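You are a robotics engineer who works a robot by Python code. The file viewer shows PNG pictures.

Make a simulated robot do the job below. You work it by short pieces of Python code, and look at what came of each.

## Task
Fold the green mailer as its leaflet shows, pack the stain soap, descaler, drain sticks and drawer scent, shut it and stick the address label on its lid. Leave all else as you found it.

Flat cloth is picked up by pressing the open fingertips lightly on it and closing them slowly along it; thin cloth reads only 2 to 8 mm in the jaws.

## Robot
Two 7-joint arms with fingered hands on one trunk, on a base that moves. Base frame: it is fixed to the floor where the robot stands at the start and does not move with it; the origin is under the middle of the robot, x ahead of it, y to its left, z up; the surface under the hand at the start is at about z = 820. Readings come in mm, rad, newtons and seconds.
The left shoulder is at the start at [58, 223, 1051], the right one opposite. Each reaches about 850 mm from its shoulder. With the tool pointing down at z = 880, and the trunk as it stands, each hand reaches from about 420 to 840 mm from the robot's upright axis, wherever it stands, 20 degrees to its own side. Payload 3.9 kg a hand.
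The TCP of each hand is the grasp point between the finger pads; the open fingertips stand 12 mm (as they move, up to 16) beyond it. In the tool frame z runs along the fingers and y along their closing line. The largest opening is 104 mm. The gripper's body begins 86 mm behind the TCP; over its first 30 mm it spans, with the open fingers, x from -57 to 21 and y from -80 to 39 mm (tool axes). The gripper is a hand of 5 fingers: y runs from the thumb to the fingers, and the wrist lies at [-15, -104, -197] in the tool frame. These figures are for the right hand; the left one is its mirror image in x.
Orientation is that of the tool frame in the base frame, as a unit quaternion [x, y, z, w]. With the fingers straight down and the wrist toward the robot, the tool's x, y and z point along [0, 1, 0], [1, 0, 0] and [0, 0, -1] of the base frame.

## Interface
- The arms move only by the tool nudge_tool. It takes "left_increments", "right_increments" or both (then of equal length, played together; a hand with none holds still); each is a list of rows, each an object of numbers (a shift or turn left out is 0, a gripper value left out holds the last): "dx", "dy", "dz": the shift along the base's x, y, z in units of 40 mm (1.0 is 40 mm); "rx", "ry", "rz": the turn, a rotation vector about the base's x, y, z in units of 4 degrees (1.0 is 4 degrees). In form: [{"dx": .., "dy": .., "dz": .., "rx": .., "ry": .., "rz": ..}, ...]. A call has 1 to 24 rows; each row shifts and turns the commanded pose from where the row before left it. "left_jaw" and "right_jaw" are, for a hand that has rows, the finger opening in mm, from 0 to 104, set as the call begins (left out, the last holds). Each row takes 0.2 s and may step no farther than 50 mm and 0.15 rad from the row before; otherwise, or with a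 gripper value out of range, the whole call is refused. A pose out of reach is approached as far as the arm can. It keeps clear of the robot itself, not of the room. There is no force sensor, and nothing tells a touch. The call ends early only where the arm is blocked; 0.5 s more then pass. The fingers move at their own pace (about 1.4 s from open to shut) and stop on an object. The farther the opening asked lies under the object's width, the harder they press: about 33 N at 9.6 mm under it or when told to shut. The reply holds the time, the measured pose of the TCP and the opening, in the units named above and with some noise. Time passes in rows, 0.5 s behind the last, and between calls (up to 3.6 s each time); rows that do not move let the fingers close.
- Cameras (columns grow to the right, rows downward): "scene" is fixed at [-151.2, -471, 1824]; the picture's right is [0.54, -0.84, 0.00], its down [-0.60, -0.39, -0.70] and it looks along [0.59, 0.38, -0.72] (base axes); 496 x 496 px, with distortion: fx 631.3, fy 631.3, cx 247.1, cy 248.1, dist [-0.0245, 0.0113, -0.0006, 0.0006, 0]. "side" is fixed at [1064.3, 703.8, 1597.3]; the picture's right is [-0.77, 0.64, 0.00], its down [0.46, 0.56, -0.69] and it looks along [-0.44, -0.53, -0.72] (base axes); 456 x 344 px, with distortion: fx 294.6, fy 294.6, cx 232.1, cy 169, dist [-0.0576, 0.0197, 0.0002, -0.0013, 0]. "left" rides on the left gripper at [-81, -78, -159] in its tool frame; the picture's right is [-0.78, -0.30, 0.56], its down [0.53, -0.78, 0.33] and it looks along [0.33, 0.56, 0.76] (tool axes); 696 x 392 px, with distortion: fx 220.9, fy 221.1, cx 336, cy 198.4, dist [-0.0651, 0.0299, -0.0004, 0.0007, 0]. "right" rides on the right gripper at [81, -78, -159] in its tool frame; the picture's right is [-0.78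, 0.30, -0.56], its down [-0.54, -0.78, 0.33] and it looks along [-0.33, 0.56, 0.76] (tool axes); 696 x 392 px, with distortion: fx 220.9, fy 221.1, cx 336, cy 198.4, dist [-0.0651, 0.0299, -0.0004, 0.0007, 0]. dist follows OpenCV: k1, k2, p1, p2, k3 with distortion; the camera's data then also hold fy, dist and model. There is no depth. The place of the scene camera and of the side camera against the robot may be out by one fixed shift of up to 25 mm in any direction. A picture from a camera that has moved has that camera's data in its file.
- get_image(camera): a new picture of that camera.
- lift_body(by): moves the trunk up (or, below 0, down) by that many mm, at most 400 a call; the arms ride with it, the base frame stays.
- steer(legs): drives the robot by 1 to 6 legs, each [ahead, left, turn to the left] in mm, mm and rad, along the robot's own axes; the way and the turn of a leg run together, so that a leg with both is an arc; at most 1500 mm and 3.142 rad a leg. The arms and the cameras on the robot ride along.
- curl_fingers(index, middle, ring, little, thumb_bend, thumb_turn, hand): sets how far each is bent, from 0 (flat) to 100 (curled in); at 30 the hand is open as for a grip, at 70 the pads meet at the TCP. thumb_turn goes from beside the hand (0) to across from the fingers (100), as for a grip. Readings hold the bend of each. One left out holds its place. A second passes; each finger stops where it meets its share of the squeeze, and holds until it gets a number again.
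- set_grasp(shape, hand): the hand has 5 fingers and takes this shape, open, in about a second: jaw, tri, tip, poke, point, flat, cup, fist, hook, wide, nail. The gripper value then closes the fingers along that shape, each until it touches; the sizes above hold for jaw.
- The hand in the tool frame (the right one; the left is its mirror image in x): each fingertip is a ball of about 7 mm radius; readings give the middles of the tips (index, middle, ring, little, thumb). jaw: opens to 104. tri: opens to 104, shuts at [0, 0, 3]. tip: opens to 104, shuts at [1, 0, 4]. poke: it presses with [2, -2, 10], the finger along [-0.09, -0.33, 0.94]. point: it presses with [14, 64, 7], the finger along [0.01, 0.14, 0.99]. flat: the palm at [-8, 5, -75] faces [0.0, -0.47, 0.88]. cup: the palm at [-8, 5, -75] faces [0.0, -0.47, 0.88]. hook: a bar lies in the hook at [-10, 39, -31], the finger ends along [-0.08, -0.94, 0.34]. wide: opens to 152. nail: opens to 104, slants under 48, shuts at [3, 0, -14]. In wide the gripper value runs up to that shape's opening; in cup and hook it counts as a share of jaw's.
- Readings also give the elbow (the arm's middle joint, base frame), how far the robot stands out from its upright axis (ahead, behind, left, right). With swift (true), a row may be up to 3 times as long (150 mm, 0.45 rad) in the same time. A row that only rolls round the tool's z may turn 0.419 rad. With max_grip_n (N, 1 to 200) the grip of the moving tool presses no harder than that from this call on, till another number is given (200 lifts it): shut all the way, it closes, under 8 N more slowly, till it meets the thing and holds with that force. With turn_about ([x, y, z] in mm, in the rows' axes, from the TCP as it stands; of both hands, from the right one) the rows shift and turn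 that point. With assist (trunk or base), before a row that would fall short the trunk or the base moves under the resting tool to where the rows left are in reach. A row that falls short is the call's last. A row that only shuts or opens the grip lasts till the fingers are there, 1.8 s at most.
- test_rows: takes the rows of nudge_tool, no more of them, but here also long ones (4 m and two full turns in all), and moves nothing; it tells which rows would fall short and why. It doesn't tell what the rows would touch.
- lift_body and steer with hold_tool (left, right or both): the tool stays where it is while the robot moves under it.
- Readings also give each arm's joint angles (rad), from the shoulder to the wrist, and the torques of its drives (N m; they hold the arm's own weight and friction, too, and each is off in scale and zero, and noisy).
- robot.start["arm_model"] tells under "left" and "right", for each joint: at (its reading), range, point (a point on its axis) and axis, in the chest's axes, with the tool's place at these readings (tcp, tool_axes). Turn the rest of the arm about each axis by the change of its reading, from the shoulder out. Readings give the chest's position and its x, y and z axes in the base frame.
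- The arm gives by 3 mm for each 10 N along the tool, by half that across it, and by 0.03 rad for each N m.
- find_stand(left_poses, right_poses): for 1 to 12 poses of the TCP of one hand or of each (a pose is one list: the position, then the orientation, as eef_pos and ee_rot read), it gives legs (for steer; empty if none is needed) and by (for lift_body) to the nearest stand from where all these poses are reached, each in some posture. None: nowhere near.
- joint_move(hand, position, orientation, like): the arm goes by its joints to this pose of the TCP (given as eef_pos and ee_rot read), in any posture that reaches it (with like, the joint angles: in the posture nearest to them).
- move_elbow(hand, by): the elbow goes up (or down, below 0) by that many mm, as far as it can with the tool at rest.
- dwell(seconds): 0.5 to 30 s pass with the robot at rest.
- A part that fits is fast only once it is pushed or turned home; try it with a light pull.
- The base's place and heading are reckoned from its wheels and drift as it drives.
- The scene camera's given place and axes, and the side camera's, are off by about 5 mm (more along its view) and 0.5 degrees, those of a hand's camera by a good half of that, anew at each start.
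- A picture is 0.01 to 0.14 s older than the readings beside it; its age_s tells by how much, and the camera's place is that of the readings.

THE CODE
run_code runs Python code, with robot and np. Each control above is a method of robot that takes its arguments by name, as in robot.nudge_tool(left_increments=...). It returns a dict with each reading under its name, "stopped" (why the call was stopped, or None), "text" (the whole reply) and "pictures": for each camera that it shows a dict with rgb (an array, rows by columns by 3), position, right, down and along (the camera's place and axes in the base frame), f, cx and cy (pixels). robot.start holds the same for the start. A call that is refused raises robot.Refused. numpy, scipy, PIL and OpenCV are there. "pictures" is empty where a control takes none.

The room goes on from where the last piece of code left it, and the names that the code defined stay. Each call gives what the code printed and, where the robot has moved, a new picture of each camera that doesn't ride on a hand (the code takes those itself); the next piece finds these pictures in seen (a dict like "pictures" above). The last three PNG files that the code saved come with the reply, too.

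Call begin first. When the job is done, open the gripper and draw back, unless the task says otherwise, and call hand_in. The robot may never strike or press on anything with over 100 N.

Request:
begin()

```text
The code runs in /workdir/runs/start0.
time: 0.0
left_eef_pos: [553.9, 196.7, 1026.1]
left_ee_rot: [0.707, 0.707, 0.0, 0.0]
left_grip_width: 103.8
left_shape: jaw
left_bend: [30.0, 30.0, 30.0, 30.0, 30.0, 97.0]
left_fingertips: [[-5.5, 58.1, 3.1], [11.4, 59.8, 4.3], [28.3, 59.8, -0.3], [43.0, 56.9, -19.1], [0.0, -58.0, 2.4]]
left_joint angles: [1.499, 0.536, -0.606, 1.782, 0.86, -2.014, 0.705]
left_joint torques: [15.46, -1.44, 2.75, 0.33, -0.52, 0.72, -0.02]
left_elbow: [340.5, 379.1, 996.1]
right_eef_pos: [492.5, -177.2, 1090.5]
right_ee_rot: [0.708, 0.707, 0.0, -0.001]
right_grip_width: 103.7
right_shape: jaw
right_bend: [30.0, 30.0, 30.0, 30.0, 30.0, 97.0]
right_fingertips: [[6.6, 58.9, 3.7], [-11.1, 58.3, 4.1], [-28.0, 58.7, 0.5], [-43.5, 57.0, -19.3], [-0.1, -59.1, 2.3]]
right_joint angles: [1.873, 0.681, -0.913, 1.874, 1.265, -1.97, 1.002]
right_joint torques: [15.76, -0.95, 6.03, -0.28, -0.77, 0.82, -0.16]
right_elbow: [315.2, -417.3, 1099.8]
trunk travel left (down, up): [-175.0, 216.0]
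robot x, y, heading: [2.4, 2.0, -0.002]
stands out: [631.0, 423.0, 459.0, 495.0]
chest position: [20.7, 0.3, 1056.0]
chest axes: [[0.9856, 0.0, -0.1689], [0.0, 1.0, 0.0001], [0.1689, -0.0001, 0.9856]]
at 0 s; pictures: scene, side
```

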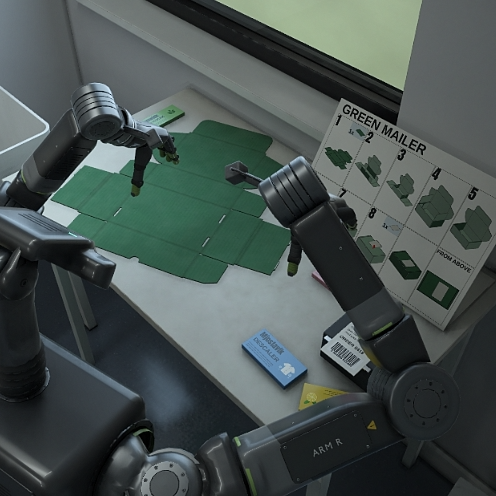

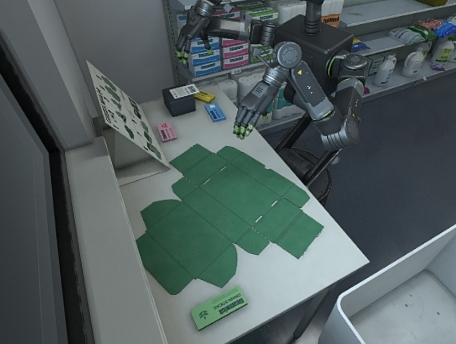

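```python
from PIL import Image
import cv2, json
print(robot.start.keys())
def save(img,name,s=1):
    im=Image.fromarray(img)
    if s!=1: im=im.resize((int(im.width*s),int(im.height*s)),Image.LANCZOS)
    im.save(name)
P={}
for c in ['left','right','scene']:
    r=robot.get_image(camera=c)
    print(r.keys())
    p=r['pictures'][c]; P[c]=p
    print({k:v for k,v in p.items() if k!='rgb'})
    save(p['rgb'],c+'.png',2 if c!='scene' else 2.5)
print(robot.start['arm_model'])
```

```text
dict_keys(['stopped', 'text', 'time', 'left_eef_pos', 'left_ee_rot', 'left_grip_width', 'left_shape', 'left_bend', 'left_fingertips', 'left_joint angles', 'left_joint torques', 'left_elbow', 'right_eef_pos', 'right_ee_rot', 'right_grip_width', 'right_shape', 'right_bend', 'right_fingertips', 'right_joint angles', 'right_joint torques', 'right_elbow', 'trunk travel left (down, up)', 'robot x, y, heading', 'stands out', 'chest position', 'chest axes', 'pictures', 'arm_model'])
dict_keys(['stopped', 'text', 'taken', 'pictures'])
{'position': array([ 475.7,  115.7, 1186.9]), 'right': array([-0.2975, -0.7757, -0.5566]), 'down': array([-0.7777,  0.535 , -0.33  ]), 'along': array([ 0.5538,  0.3347, -0.7624]), 'f': 220.9, 'cx': 336.0, 'cy': 198.4, 'fy': 221.1, 'dist': array([-0.0651,  0.0299, -0.0004,  0.0007,  0.    ]), 'model': 'radial', 'age_s': 0.03}
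dict_keys(['stopped', 'text', 'taken', 'pictures'])
{'position': array([ 414.8,  -95.6, 1250.6]), 'right': array([ 0.2966, -0.7765,  0.556 ]), 'down': array([-0.7777, -0.5343, -0.3313]), 'along': array([ 0.5543, -0.3342, -0.7623]), 'f': 220.9, 'cx': 336.0, 'cy': 198.4, 'fy': 221.1, 'dist': array([-0.0651,  0.0299, -0.0004,  0.0007,  0.    ]), 'model': 'radial', 'age_s': 0.037}
dict_keys(['stopped', 'text', 'taken', 'pictures'])
{'position': array([-151.2, -471. , 1824. ]), 'right': array([ 0.5392, -0.8422,  0.    ]), 'down': array([-0.603 , -0.3861, -0.6981]), 'along': array([ 0.5879,  0.3764, -0.716 ]), 'f': 631.3, 'cx': 247.1, 'cy': 248.1, 'fy': 631.3, 'dist': array([-0.0245,  0.0113, -0.0006,  0.0006,  0.    ]), 'model': 'radial', 'age_s': 0.033}
{'left': {'at': [1.49906, 0.53634, -0.60493, 1.78163, 0.86062, -2.01341, 0.70459], 'range': [[-1.15192, 2.96706], [-0.40143, 2.56563], [-2.56563, 2.56563], [0.03491, 2.51327], [-2.86234, 2.86234], [-2.00713, 2.00713], [-3.00197, 3.00197]], 'point': [[37.4, 153.6, 0.3], [37.4, 223.1, 0.3], [121.7, 273.3, -5.6], [325.3, 380.7, -3.2], [358.9, 332.1, 75.9], [391.8, 211.8, 239.4], [431.9, 211.8, 201.8]], 'axis': [[0.0, -1.0, 0.0001], [0.0694, 0.0001, 0.9976], [-0.8575, -0.511, 0.0597], [0.3799, -0.7071, -0.5964], [-0.1598, 0.5849, -0.7952], [-0.4432, -0.7623, -0.4717], [-0.7286, -0.0001, 0.6849]], 'slides': [False, False, False, False, False, False, False], 'tcp': [528.2, 196.8, 62.8], 'tool_axes': [[-0.0005, 1.0, -0.0004], [0.9855, 0.0006, 0.1698], [0.1698, -0.0003, -0.9855]]}, 'right': {'at': [1.87239, 0.6812, -0.91351, 1.87431, 1.26571, -1.9703, 1.00147], 'range': [[-1.15192, 2.96706], [-0.40143, 2.56563], [-2.56563, 2.56563], [0.03491, 2.51327], [-2.86234, 2.86234], [-2.00713, 2.00713], [-3.00197, 3.00197]], 'point': [[37.4, -153.5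, 0.3], [37.4, -223.0, 0.3], [110.2, -284.9, 23.2], [286.1, -417.0, 91.2], [307.6, -350.3, 160.9], [319.4, -190.9, 290.3], [359.5, -190.9, 252.6]], 'axis': [[0.0, -1.0, 0.0001], [0.2994, -0.0001, -0.9541], [0.7412, -0.6297, 0.2326], [-0.6041, -0.4746, 0.6402], [0.0578, 0.7751, 0.6292], [0.5767, -0.5404, 0.6127], [0.7282, 0.0001, -0.6853]], 'slides': [False, False, False, False, False, False, False], 'tcp': [455.8, -175.8, 113.5], 'tool_axes': [[0.0009, 1.0, 0.0012], [0.9856, -0.0011, 0.1691], [0.1691, 0.001, -0.9856]]}}
at 0 s; pictures: left.png, right.png, scene.png
```

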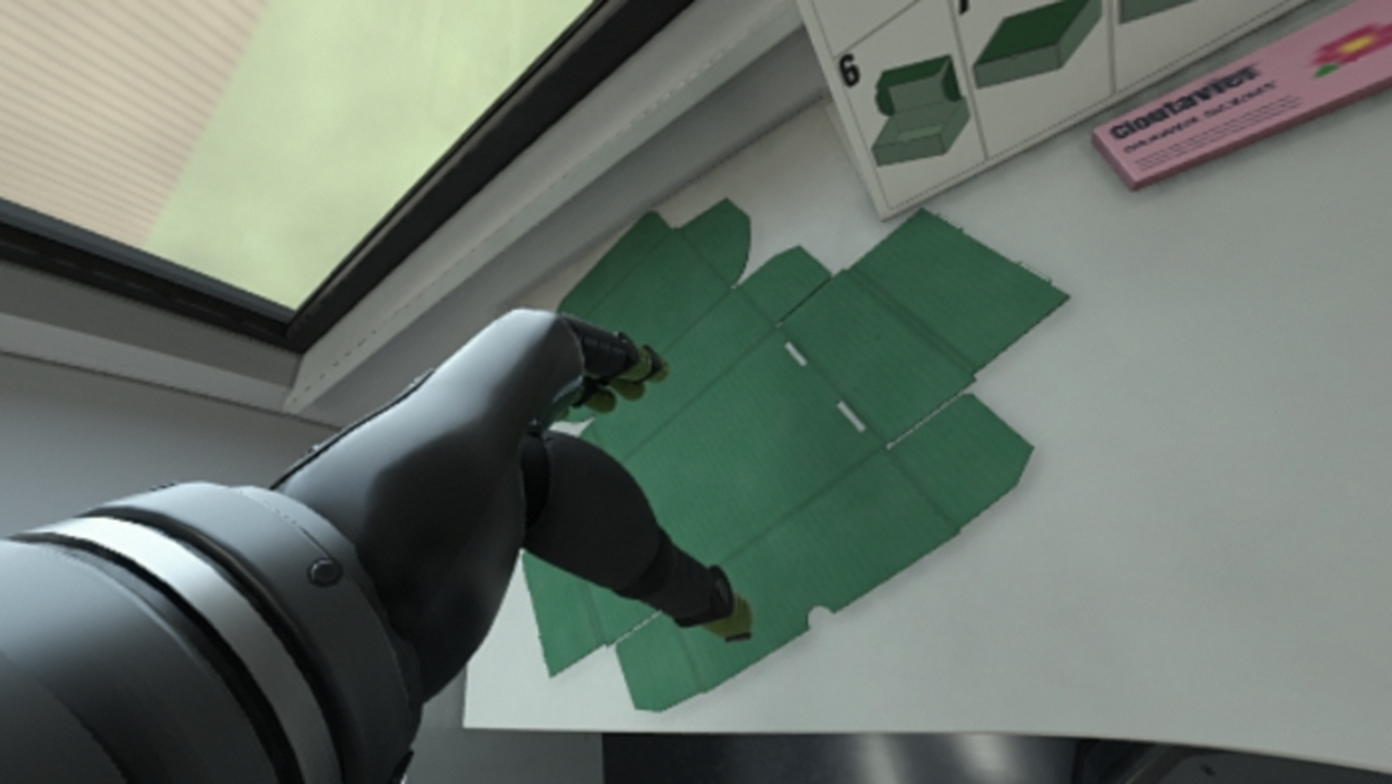

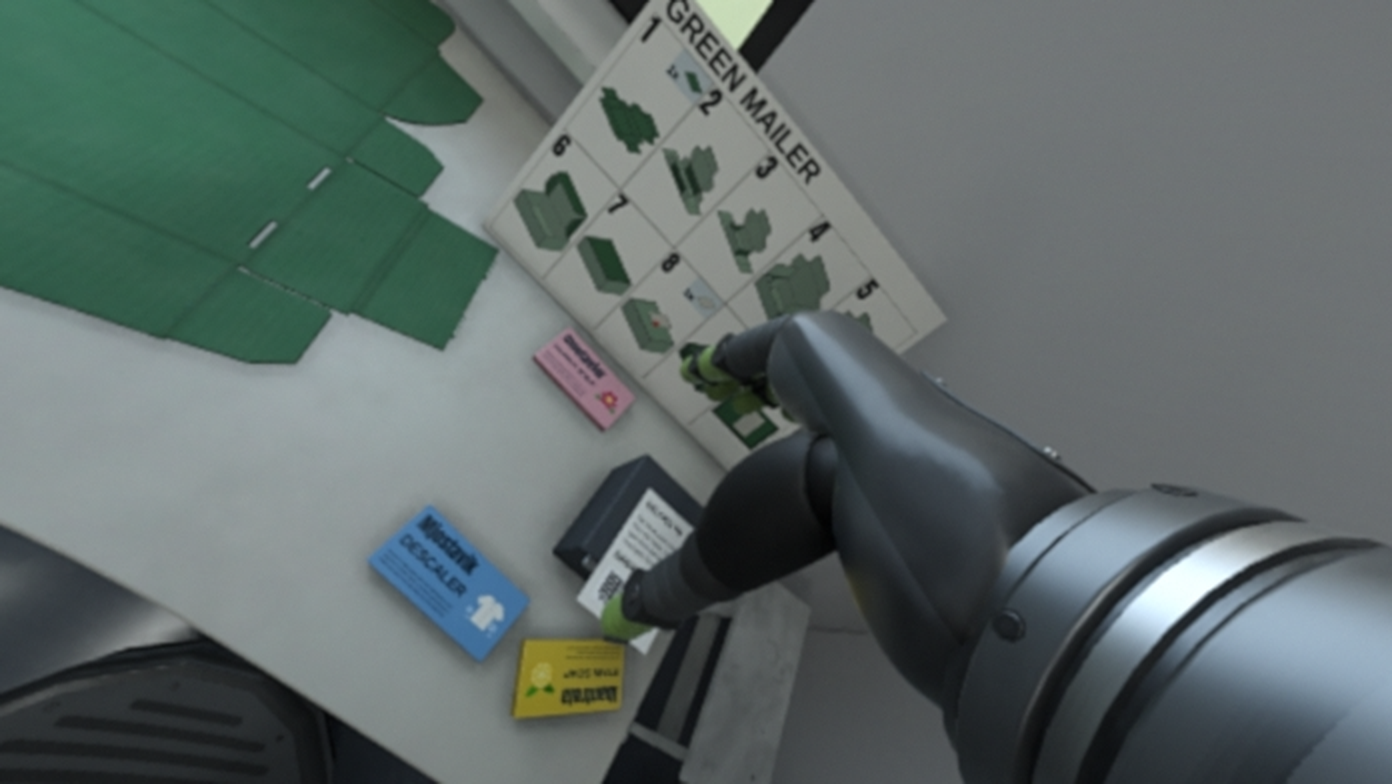

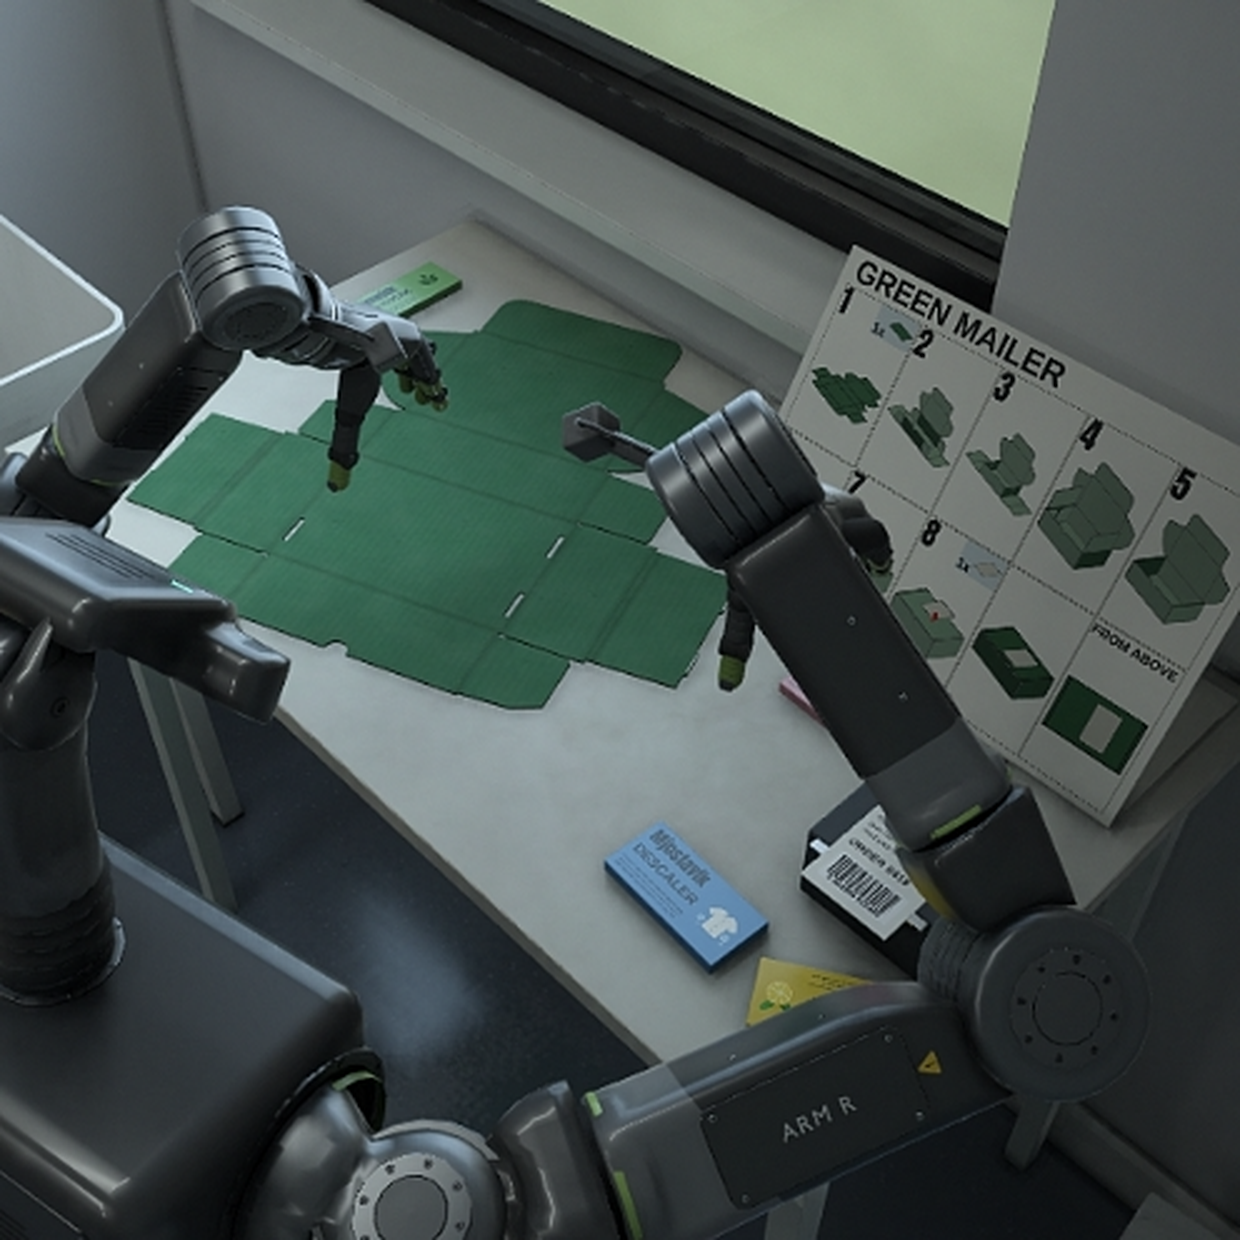

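```python
from scipy.spatial.transform import Rotation as Rot, Slerp
def proj(p,X):
    X=np.asarray(X,float); d=X-p['position']
    x=d@p['right']; y=d@p['down']; z=d@p['along']
    z=np.where(z>1e-3,z,1e-3)
    x=x/z;y=y/z
    k1,k2,p1,p2,k3=p['dist']; r2=x*x+y*y
    f=1+k1*r2+k2*r2*r2+k3*r2**3
    xd=x*f+2*p1*x*y+p2*(r2+2*x*x); yd=y*f+p1*(r2+2*y*y)+2*p2*x*y
    return np.stack([p['f']*xd+p['cx'],p.get('fy',p['f'])*yd+p['cy']],-1)
def ray(p,u,v):
    K=np.array([[p['f'],0,p['cx']],[0,p.get('fy',p['f']),p['cy']],[0,0,1.]])
    q=cv2.undistortPointsIter(np.array([[[u,v]]],float),K,np.array(p['dist'],float),None,None,(cv2.TERM_CRITERIA_COUNT|cv2.TERM_CRITERIA_EPS,100,1e-9))[0,0]
    d=q[0]*p['right']+q[1]*p['down']+p['along']
    return d/np.linalg.norm(d)
def onz(p,u,v,z=820):
    d=ray(p,u,v); return p['position']+d*(z-p['position'][2])/d[2]
def tri(obs):
    A=np.zeros((3,3));b=np.zeros(3)
    for p,u,v in obs:
        d=ray(p,u,v);M=np.eye(3)-np.outer(d,d);A+=M;b+=M@p['position']
    X=np.linalg.solve(A,b)
    return X,[np.round(proj(p,X)-[u,v],1) for p,u,v in obs]
def planeview(p,O,U,V,w,h,s):
    # pixel (i,j) -> O+U*i/s+V*j/s
    ii,jj=np.meshgrid(np.arange(int(w*s)),np.arange(int(h*s)))
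    X=np.asarray(O,float)+ii[...,None]/s*np.asarray(U,float)+jj[...,None]/s*np.asarray(V,float)
    uv=proj(p,X).astype(np.float32)
    return cv2.remap(p['rgb'],uv[...,0],uv[...,1],cv2.INTER_CUBIC)
def ortho(p,x0=250,x1=950,y0=-600,y1=650,z=820,s=1.0,grid=50,gain=1.0):
    im=planeview(p,[x1,y1,z],[0,-1,0],[-1,0,0],y1-y0,x1-x0,s)
    im=np.clip(im.astype(float)*gain,0,255).astype(np.uint8)
    if grid:
        ov=im.copy()
        for x in range(int(np.ceil(x0/grid)*grid),int(x1)+1,grid):
            j=int(round((x1-x)*s)); cv2.line(ov,(0,j),(im.shape[1],j),(255,255,0),1)
        for y in range(int(np.ceil(y0/grid)*grid),int(y1)+1,grid):
            i=int(round((y1-y)*s)); cv2.line(ov,(i,0),(i,im.shape[0]),(255,255,0),1)
        im=cv2.addWeighted(ov,0.25,im,0.75,0)
        for x in range(int(np.ceil(x0/grid)*grid),int(x1)+1,grid):
            j=int(round((x1-x)*s)); cv2.putText(im,str(x),(2,j-2),0,0.4,(255,60,60),1)
        for y in range(int(np.ceil(y0/grid)*grid),int(y1)+1,grid):
            i=int(round((y1-y)*s)); cv2.putText(im,str(y),(i+2,12),0,0.4,(255,60,60),1)
    return im
def pic(c): return robot.get_image(camera=c)['pictures'][c]
P['side']=pic('side')
save(ortho(P['scene'],gain=1.4),'o1.png');save(ortho(P['left'],gain=1.3),'o2.png');save(ortho(P['side'],gain=1.2),'o3.png')
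P0=dict(P)
```

```text
at 0 s; pictures: o1.png, o2.png, o3.png
```

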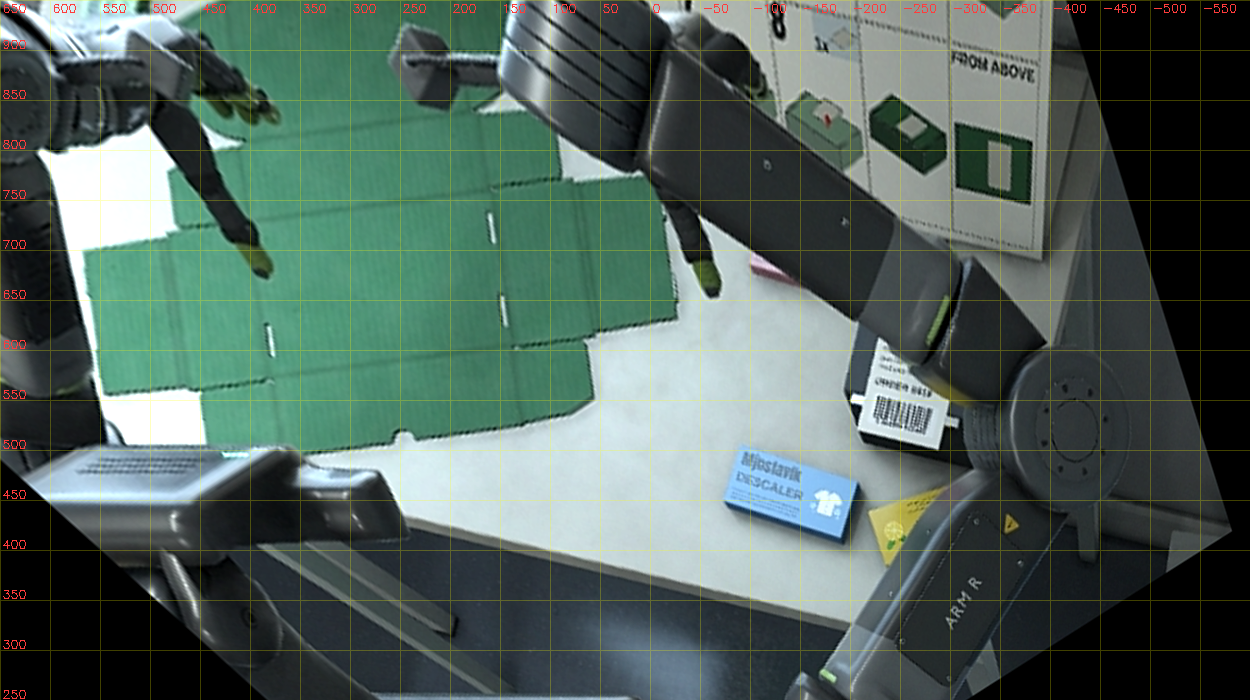

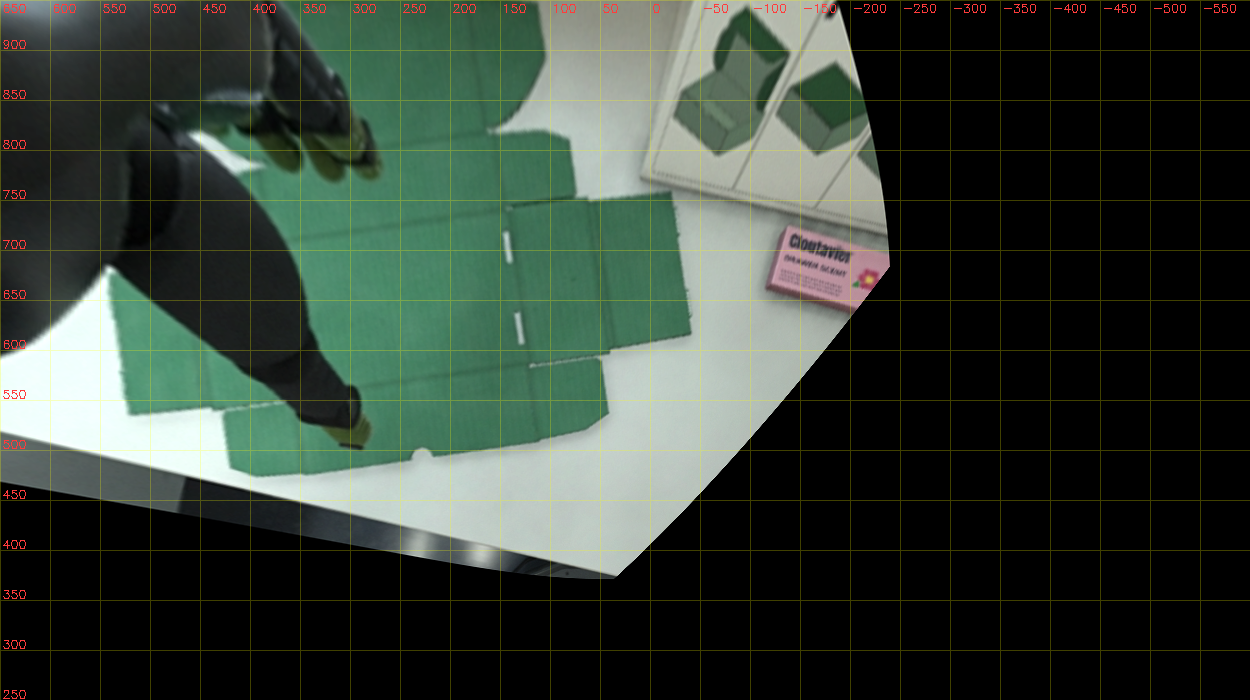

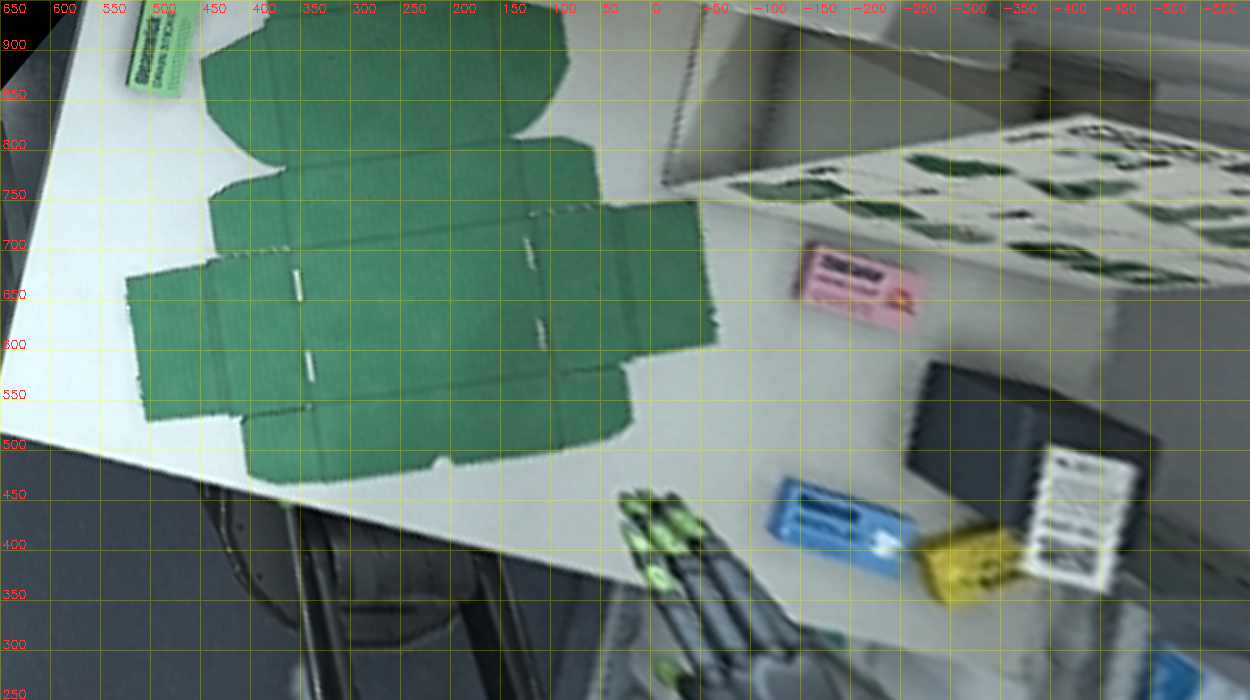

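```python
np.set_printoptions(precision=1,suppress=True,linewidth=170)
ST=dict(robot.start)
def upd(r):
    for k,v in r.items():
        if k not in('pictures',): ST[k]=v
    if r.get('stopped'): print('STOPPED:',r['stopped'])
    return r
def pos(h): return np.array(ST[h+'_eef_pos'],float)
def rot(h): return Rot.from_quat(ST[h+'_ee_rot'])
def tips(h): return pos(h)+rot(h).apply(np.array(ST[h+'_fingertips']))
R0=Rot.from_matrix(np.array([[0,1,0],[1,0,0],[0,0,-1.]]).T)
def Rz(a): return Rot.from_euler('z',a,degrees=True)
def Ry(a): return Rot.from_euler('y',a,degrees=True)
def Rx(a): return Rot.from_euler('x',a,degrees=True)
CMD={h:(pos(h),rot(h)) for h in('left','right')}
def sync(h=None):
    for k in ([h] if h else ['left','right']): CMD[k]=(pos(k),rot(k))
def row(p0,r0,p1,r1):
    d=(np.asarray(p1)-p0)/40; w=np.degrees((r1*r0.inv()).as_rotvec())/4
    return dict(dx=float(d[0]),dy=float(d[1]),dz=float(d[2]),rx=float(w[0]),ry=float(w[1]),rz=float(w[2]))
def interp(p0,r0,p1,r1,n):
    w=(r1*r0.inv()).as_rotvec()
    return [(p0+(np.asarray(p1,float)-p0)*k/n,Rot.from_rotvec(w*k/n)*r0) for k in range(1,n+1)]
def nsteps(p0,r0,p1,r1,step,astep):
    return max(1,int(np.ceil(np.linalg.norm(np.asarray(p1)-p0)/step-1e-6)),int(np.ceil(np.degrees((r1*r0.inv()).magnitude())/astep-1e-6)))
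def status(hs=('left','right')):
    for h in hs:
        e=pos(h)-CMD[h][0]; a=np.degrees((rot(h)*CMD[h][1].inv()).as_rotvec())
        print(h,'pos',pos(h),'err',e,'aerr',a,'w',ST[h+'_grip_width'],'elbow',np.array(ST[h+'_elbow']),'q',np.round(ST[h+'_joint angles'],2).tolist())
def play(L=None,R=None,quiet=False,**kw):
    # L,R: lists of absolute poses (pos,rot), one per row
    n=max(len(L or []),len(R or []))
    T={}
    if L: T['left']=list(L)+[L[-1]]*(n-len(L))
    if R: T['right']=list(R)+[R[-1]]*(n-len(R))
    for s in range(0,n,24):
        a={}
        for h,tr in T.items():
            p,r=CMD[h];rows=[]
            for (p1,r1) in tr[s:s+24]:
                rows.append(row(p,r,p1,r1));p,r=np.asarray(p1,float),r1
            a[h+'_increments']=rows
        res=upd(robot.nudge_tool(**a,**kw))
        for h,tr in T.items():
            p,r=tr[s:s+24][-1];CMD[h]=(np.asarray(p,float),r)
        if res['stopped']:
            status(list(T));
            for h in T: sync(h)
            return res
    if not quiet: status(list(T))
    return res
def go(L=None,R=None,step=30,astep=6,**kw):
    # L,R: (pos,rot) or list of such waypoints (lists of equal length if both)
    W={}
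    for h,w in(('left',L),('right',R)):
        if w is not None: W[h]=w if isinstance(w,list) else [w]
    m=max(len(w) for w in W.values())
    cur={h:CMD[h] for h in W};T={h:[] for h in W}
    for i in range(m):
        tg={}
        for h,w in W.items():
            p,r=w[min(i,len(w)-1)]
            tg[h]=(cur[h][0] if p is None else np.asarray(p,float),cur[h][1] if r is None else r)
        n=max(nsteps(*cur[h],*tg[h],step,astep) for h in W)
        for h in W: T[h]+=interp(*cur[h],*tg[h],n);cur[h]=tg[h]
    return play(T.get('left'),T.get('right'),**kw)
def test(h,W):
    W=W if isinstance(W,list) else [W]
    p,r=CMD[h];rows=[]
    for p1,r1 in W: rows.append(row(p,r,p1,r1));p,r=np.asarray(p1,float),r1
    return robot.test_rows(**{h+'_increments':rows})
CAMT={'left':(np.array([-81,-78,-159.]),np.array([[-0.78,-0.30,0.56],[0.53,-0.78,0.33],[0.33,0.56,0.76]])),
      'right':(np.array([81,-78,-159.]),np.array([[-0.78,0.30,-0.56],[-0.54,-0.78,0.33],[-0.33,0.56,0.76]]))}
r=test('right',([520,-230,1060],Rz(10)*Ry(-25)*R0));print(r['text'])
```

```text
every row is in reach
right fingertips at the last pose, as now bent (base frame): [[570.0, -213.0, 1082.0], [574.0, -230.0, 1082.0], [576.0, -247.0, 1085.0], [569.0, -263.0, 1102.0], [466.0, -238.0, 1034.0]]
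at 0 s; pictures: scene, side
```

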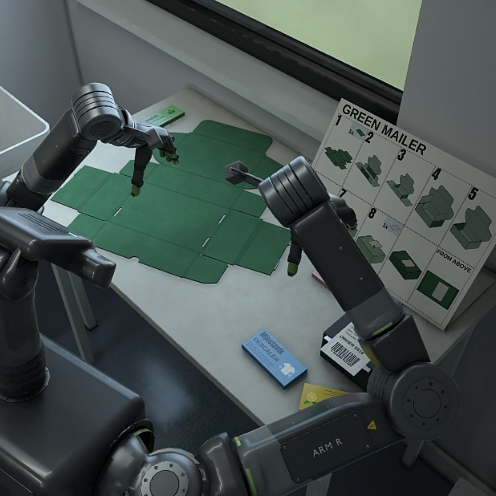

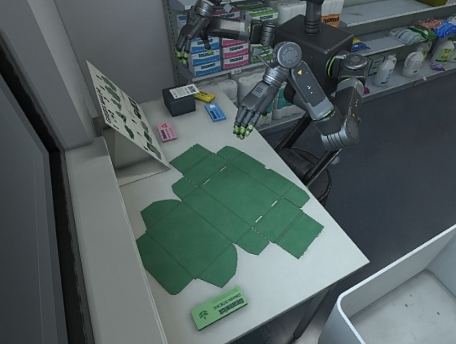

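```python
print(tri([(P['right'],483/2,228/2),(P['left'],884/2,219/2)]))
print(tri([(P['scene'],855/2.5,245/2.5),(P['side'],86,61)]))
print(onz(P['scene'],1110/2.5,825/2.5), onz(P['right'],483/2,228/2))
# slots for table height
print(tri([(P['right'],319/2,179/2),(P['left'],795/2,353/2)]))
print(tri([(P['right'],263/2,235/2),(P['left'],851/2,416/2)]))
print(tri([(P['right'],444/2,349/2),(P['left'],1069/2,297/2)]))
print(tri([(P['right'],498/2,251/2),(P['left'],921/2,209/2)]))
print(tri([(P['right'],946/2,318/2),(P['side'],86,61)]))
go(R=([560,-200,1020],Rz(15)*Ry(-15)*R0))
p=pic('right');save(p['rgb'],'r.png',2)
```

```text
(array([770.7,   8.3, 822. ]), [array([ 0., -0.]), array([-0.,  0.])])
(array([ 856.2,  -86. , 1203.1]), [array([ 21.8, -22. ]), array([20.2, 11.8])])
[ 692.5 -392.7  820. ] [772.3   8.8 820. ]
(array([703.1, 142.4, 819.6]), [array([-0.,  0.]), array([-0., -0.])])
(array([621.7, 130.6, 819.9]), [array([-0.3,  0.2]), array([-0.1, -0.3])])
(array([616.7, -39.7, 822. ]), [array([-0.6,  0.6]), array([-0.6, -1.1])])
(array([756.6, -19.1, 820.9]), [array([-0.1,  0.1]), array([-0.1, -0.2])])
(array([ 821.9, -433. , 1093.4]), [array([ 2.3, -0.4]), array([0.6, 1.1])])
right pos [ 559. -198. 1021.] err [-1.  2.  1.] aerr [ 0.2 -0.1  0. ] w 103.9 elbow [ 271.6 -475.2 1035.1] q [1.6, 0.91, -0.94, 1.98, 1.09, -1.4, 0.7]
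at 2 s; pictures: scene, side, r.png
```

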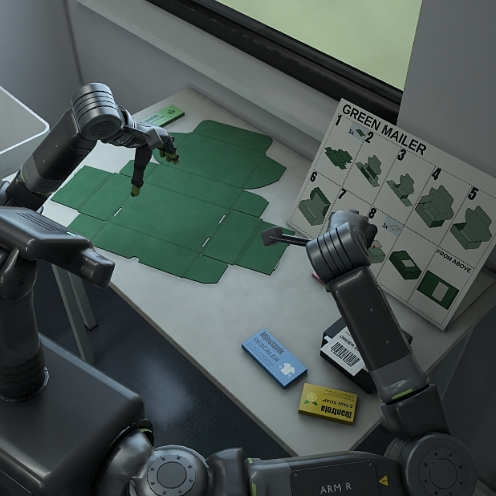

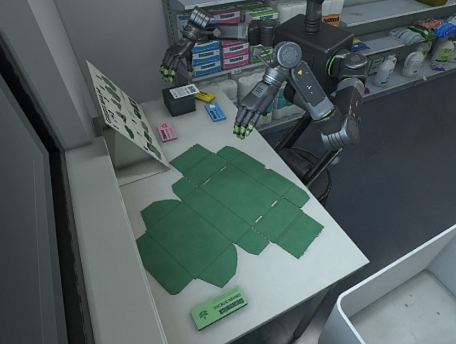

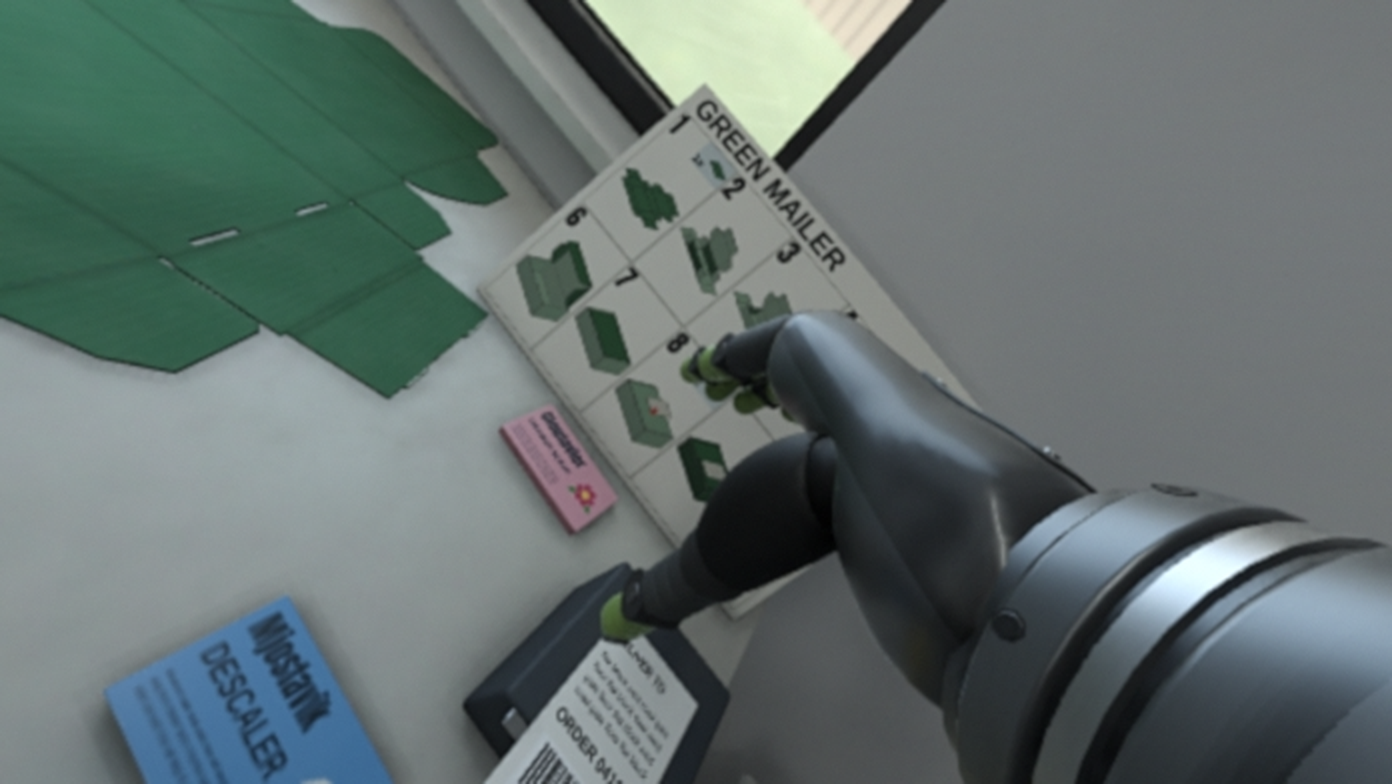

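```python
print(tri([(P['right'],946/2,318/2),(P['side'],86,61)]))
TL=tri([(p,705/2,84/2),(P['scene'],855/2.5,245/2.5)]);print(TL)
BR=onz(p,735/2,617/2,821);BL=np.array([771,8,822.]);print(BR)
U=(BR-BL);W_=np.linalg.norm(U);U/=W_
V=BL-TL[0];V-=U*(V@U);H_=np.linalg.norm(V);V/=H_
N=np.cross(V,U);N*=np.sign(N[2]);print(W_,H_,N*100)
LF=(BL-V*H_,U,V,W_,H_)
def clear(p,r):
    pts=np.array([[x,y,z] for x in(-58,24) for y in(-68,74) for z in(-129,11)])
    return ((p+r.apply(pts)-BL)@N).min(), (p+r.apply(CAMT['right'][0])-BL)@N
r1=Rz(-5)*Ry(-30)*R0
for q in ([690,-170,990],[670,-300,990]): print(clear(np.array(q),r1))
go(R=([690,-170,990],r1))
p=pic('right');save(p['rgb'],'r.png',2)
save(planeview(p,LF[0],U,V,W_,H_,3.3),'lf.png');LP=[p]
```

```text
(array([ 821.9, -433. , 1093.4]), [array([ 2.3, -0.4]), array([0.6, 1.1])])
(array([ 940.3,  -13.2, 1085.3]), [array([-0.2, -0.5]), array([0.4, 0.2])])
[ 683.1 -404.8  821. ]
422.1012228714173 313.41451427869094 [-82.2  17.4  54.2]
(np.float64(77.76218314543995), np.float64(311.1623653249231))
(np.float64(71.61763629270754), np.float64(305.01781847219075))
right pos [ 689.1 -168.6  991.5] err [-0.9  1.4  1.5] aerr [-0.2 -0.1 -0.1] w 103.9 elbow [ 332.5 -395.7  999.6] q [1.51, 0.61, -1.08, 1.7, 0.41, -1.33, 1.02]
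at 4 s; pictures: scene, side, r.png, lf.png
```

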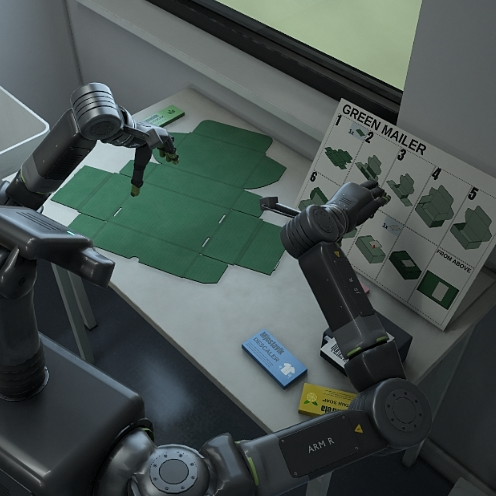

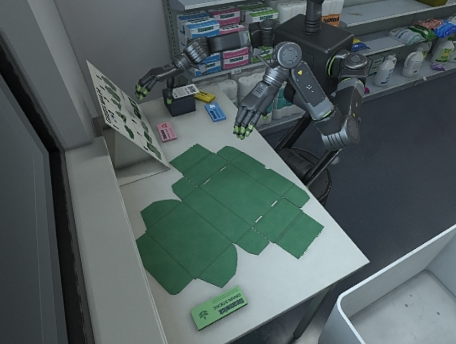

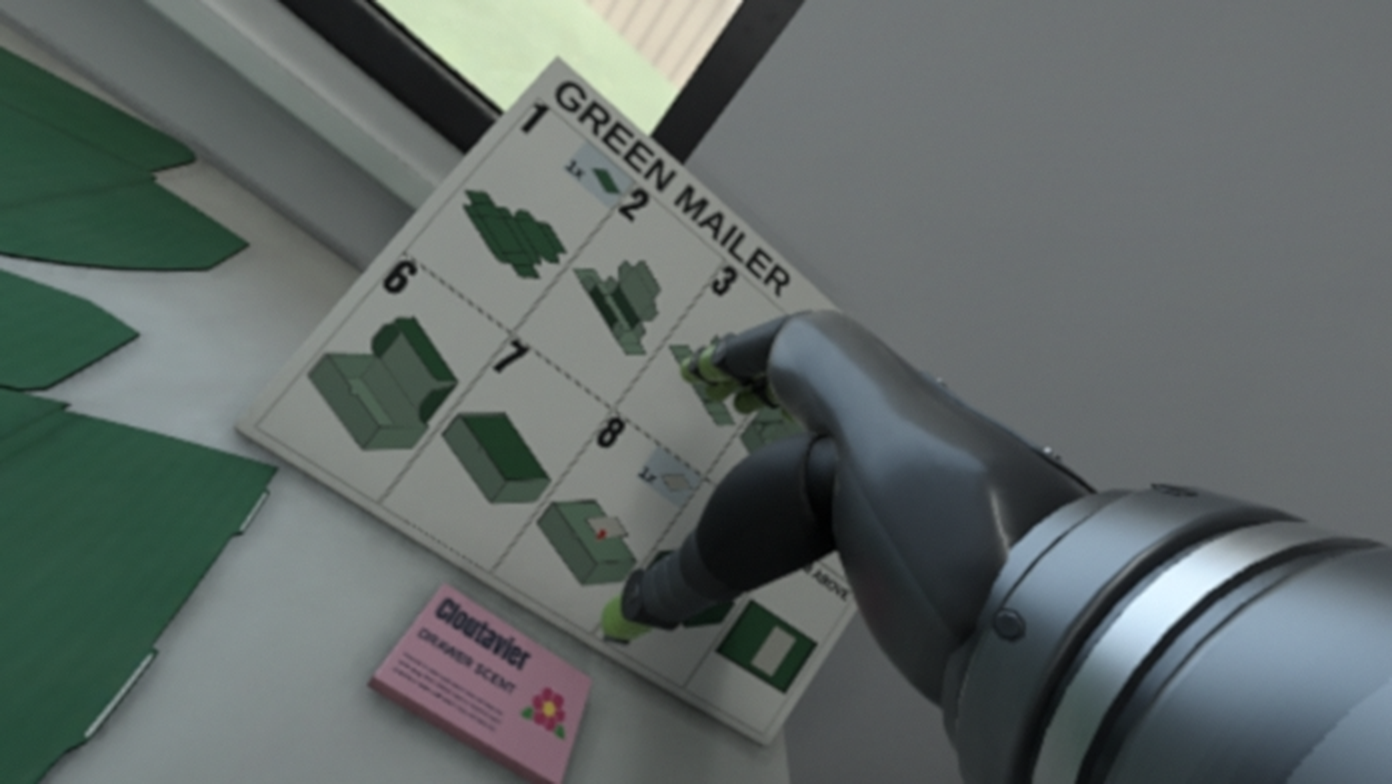

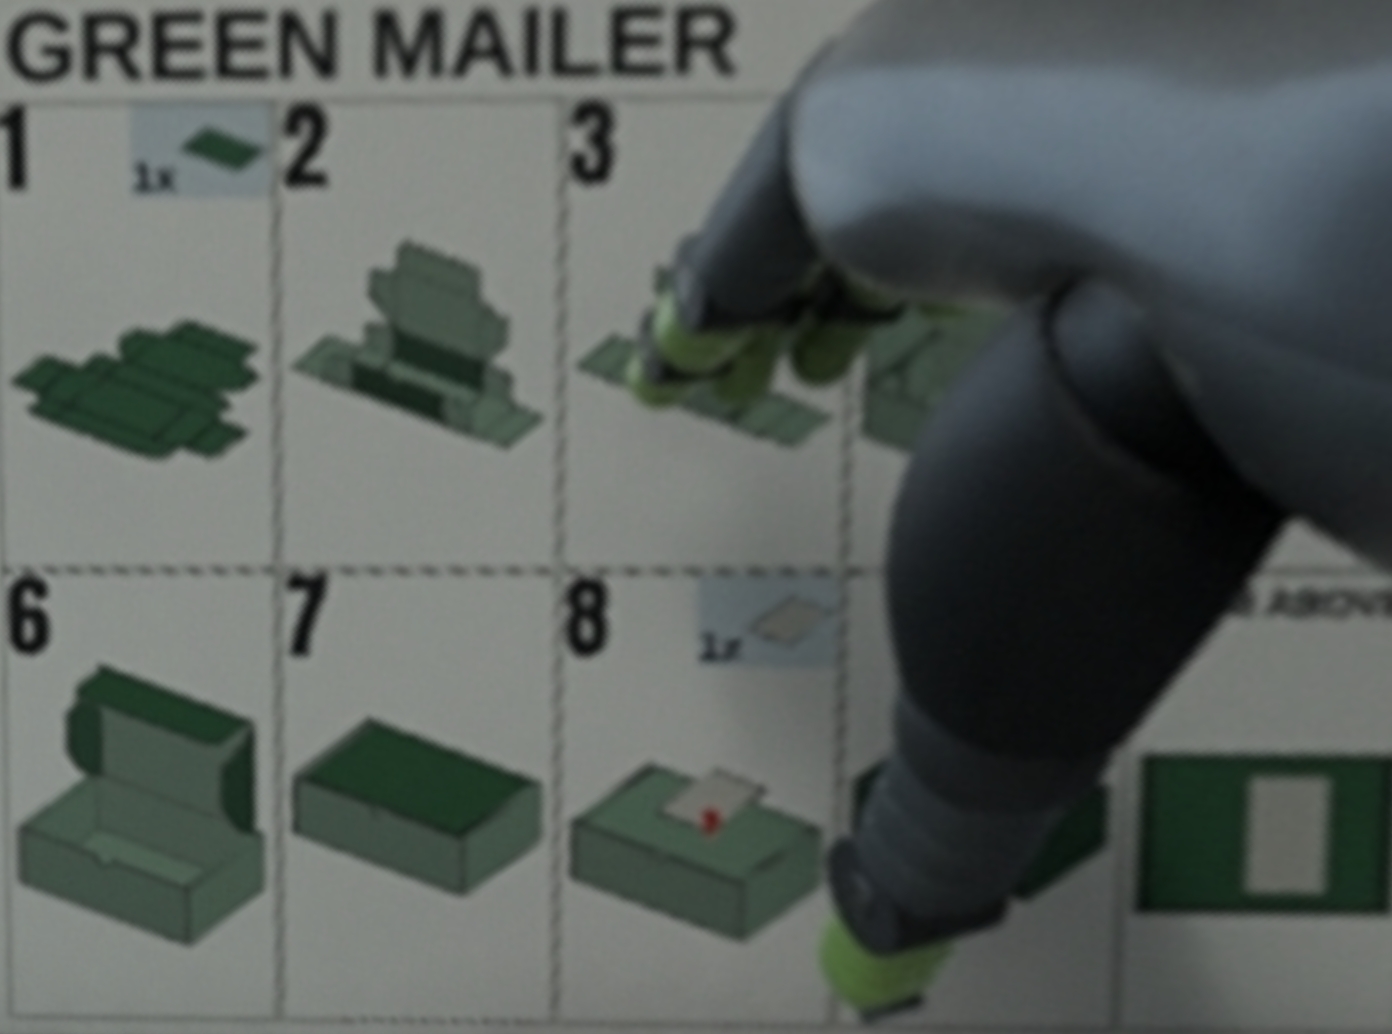

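```python
r2=Rz(-25)*Ry(-25)*R0
q=np.array([690,-340,1000.]);print(clear(q,r2))
go(R=(q,r2))
p=pic('right');save(p['rgb'],'r.png',2)
def enh(im,g=1.8): return np.clip(im.astype(float)*g,0,255).astype(np.uint8)
save(enh(planeview(p,LF[0],U,V,W_+20,H_,3.2)),'lf.png');LP.append(p)
```

```text
(np.float64(50.9740737248846), np.float64(260.4080902311884))
right pos [ 689.  -338.7  998.2] err [-1.   1.3 -1.8] aerr [ 0.1  0.2 -0.1] w 103.9 elbow [ 296.5 -443.1 1016.4] q [1.56, 0.8, -1.03, 1.58, 0.48, -1.44, 1.01]
at 5 s; pictures: scene, side, r.png, lf.png
```

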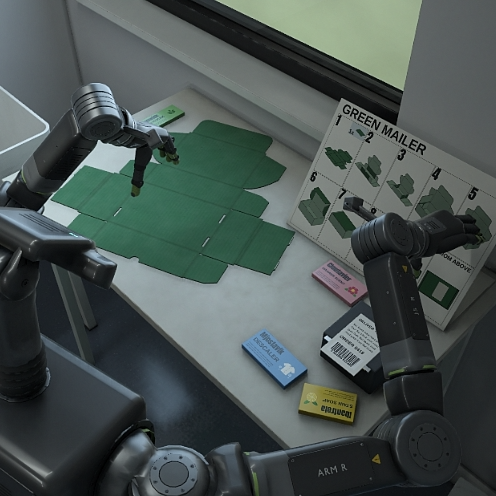

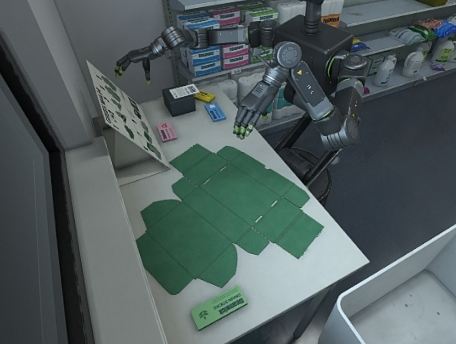

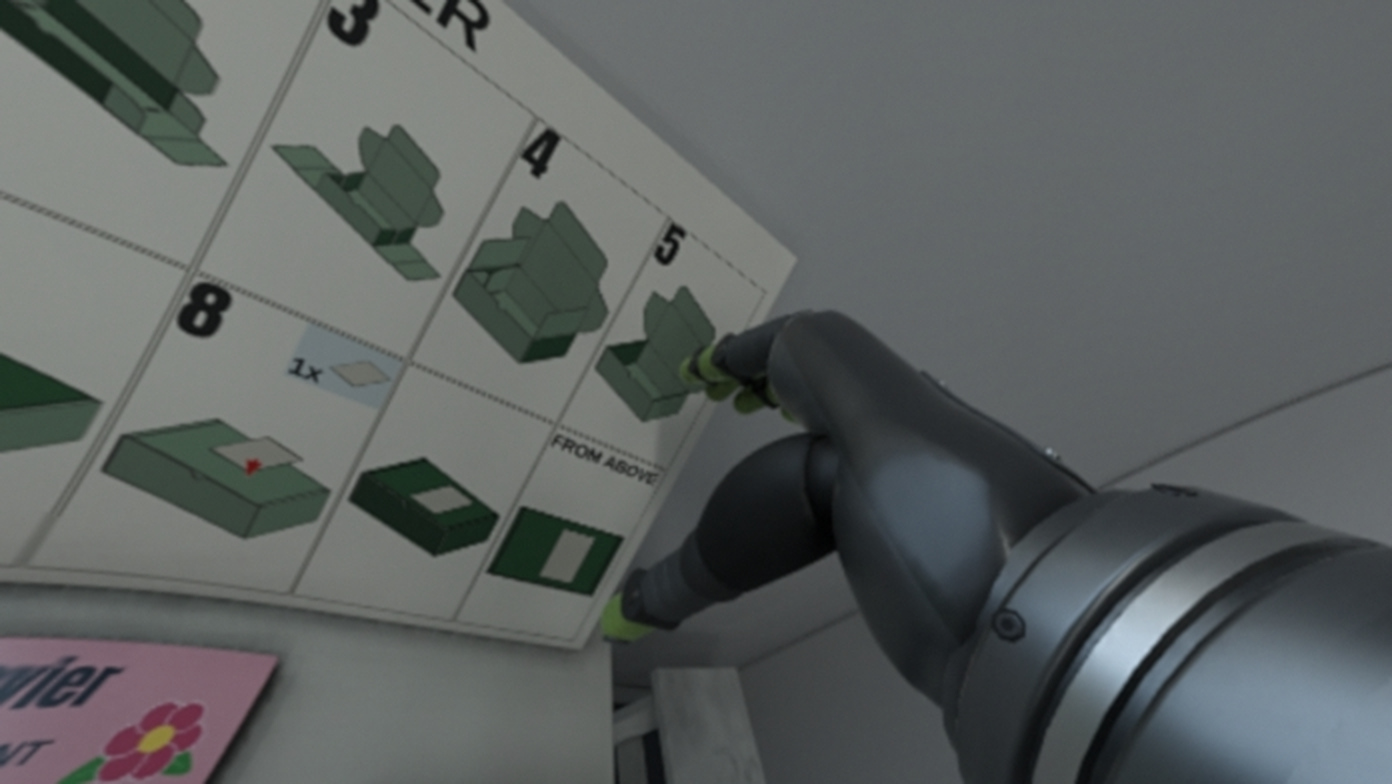

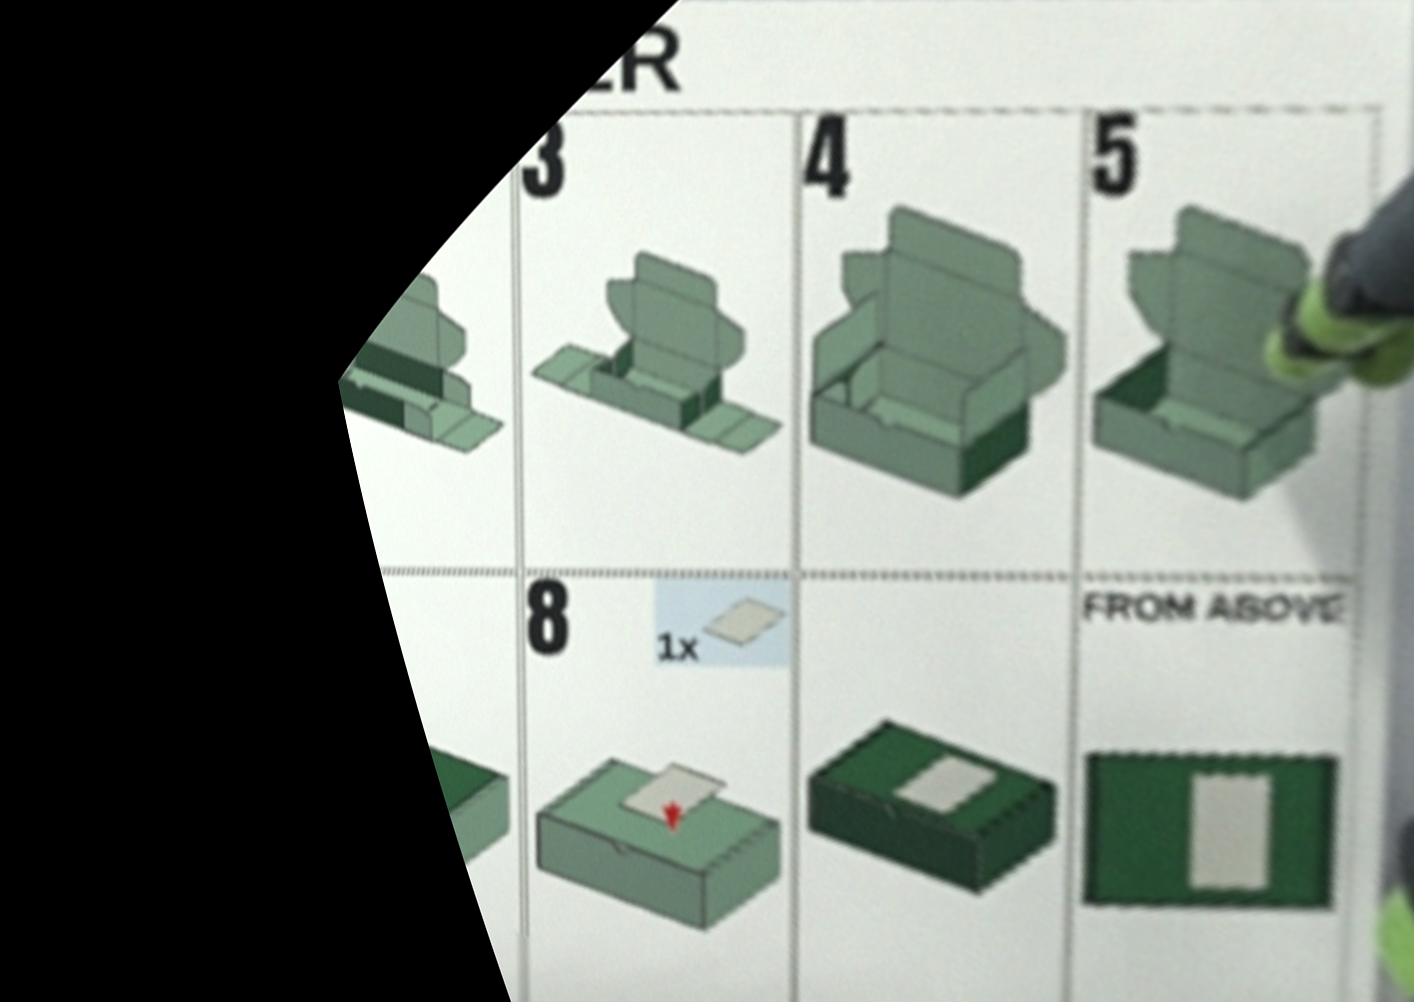

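```python
go(R=[([640,-340,1030],Rz(-20)*Ry(-15)*R0),([500,-400,1030],Rz(-10)*R0)])
p=pic('right');save(p['rgb'],'r.png',2);Q1=p
go(R=([540,-300,1000],Rz(0)*Ry(-20)*R0))
p=pic('right');save(p['rgb'],'r2.png',2);Q2=p
```

```text
right pos [ 497.3 -399.5 1030.7] err [-2.7  0.5  0.7] aerr [0.2 0.1 0.2] w 103.9 elbow [ 188.4 -523.4 1044.5] q [1.6, 1.21, -0.78, 1.83, 1.25, -1.73, 0.63]
right pos [ 538.3 -297.6 1002.3] err [-1.7  2.4  2.3] aerr [-0.2 -0.   0.1] w 103.9 elbow [ 192.8 -520.9 1021.1] q [1.4, 1.17, -0.81, 2.13, 0.94, -1.36, 0.84]
at 9 s; pictures: scene, side, r.png, r2.png
```

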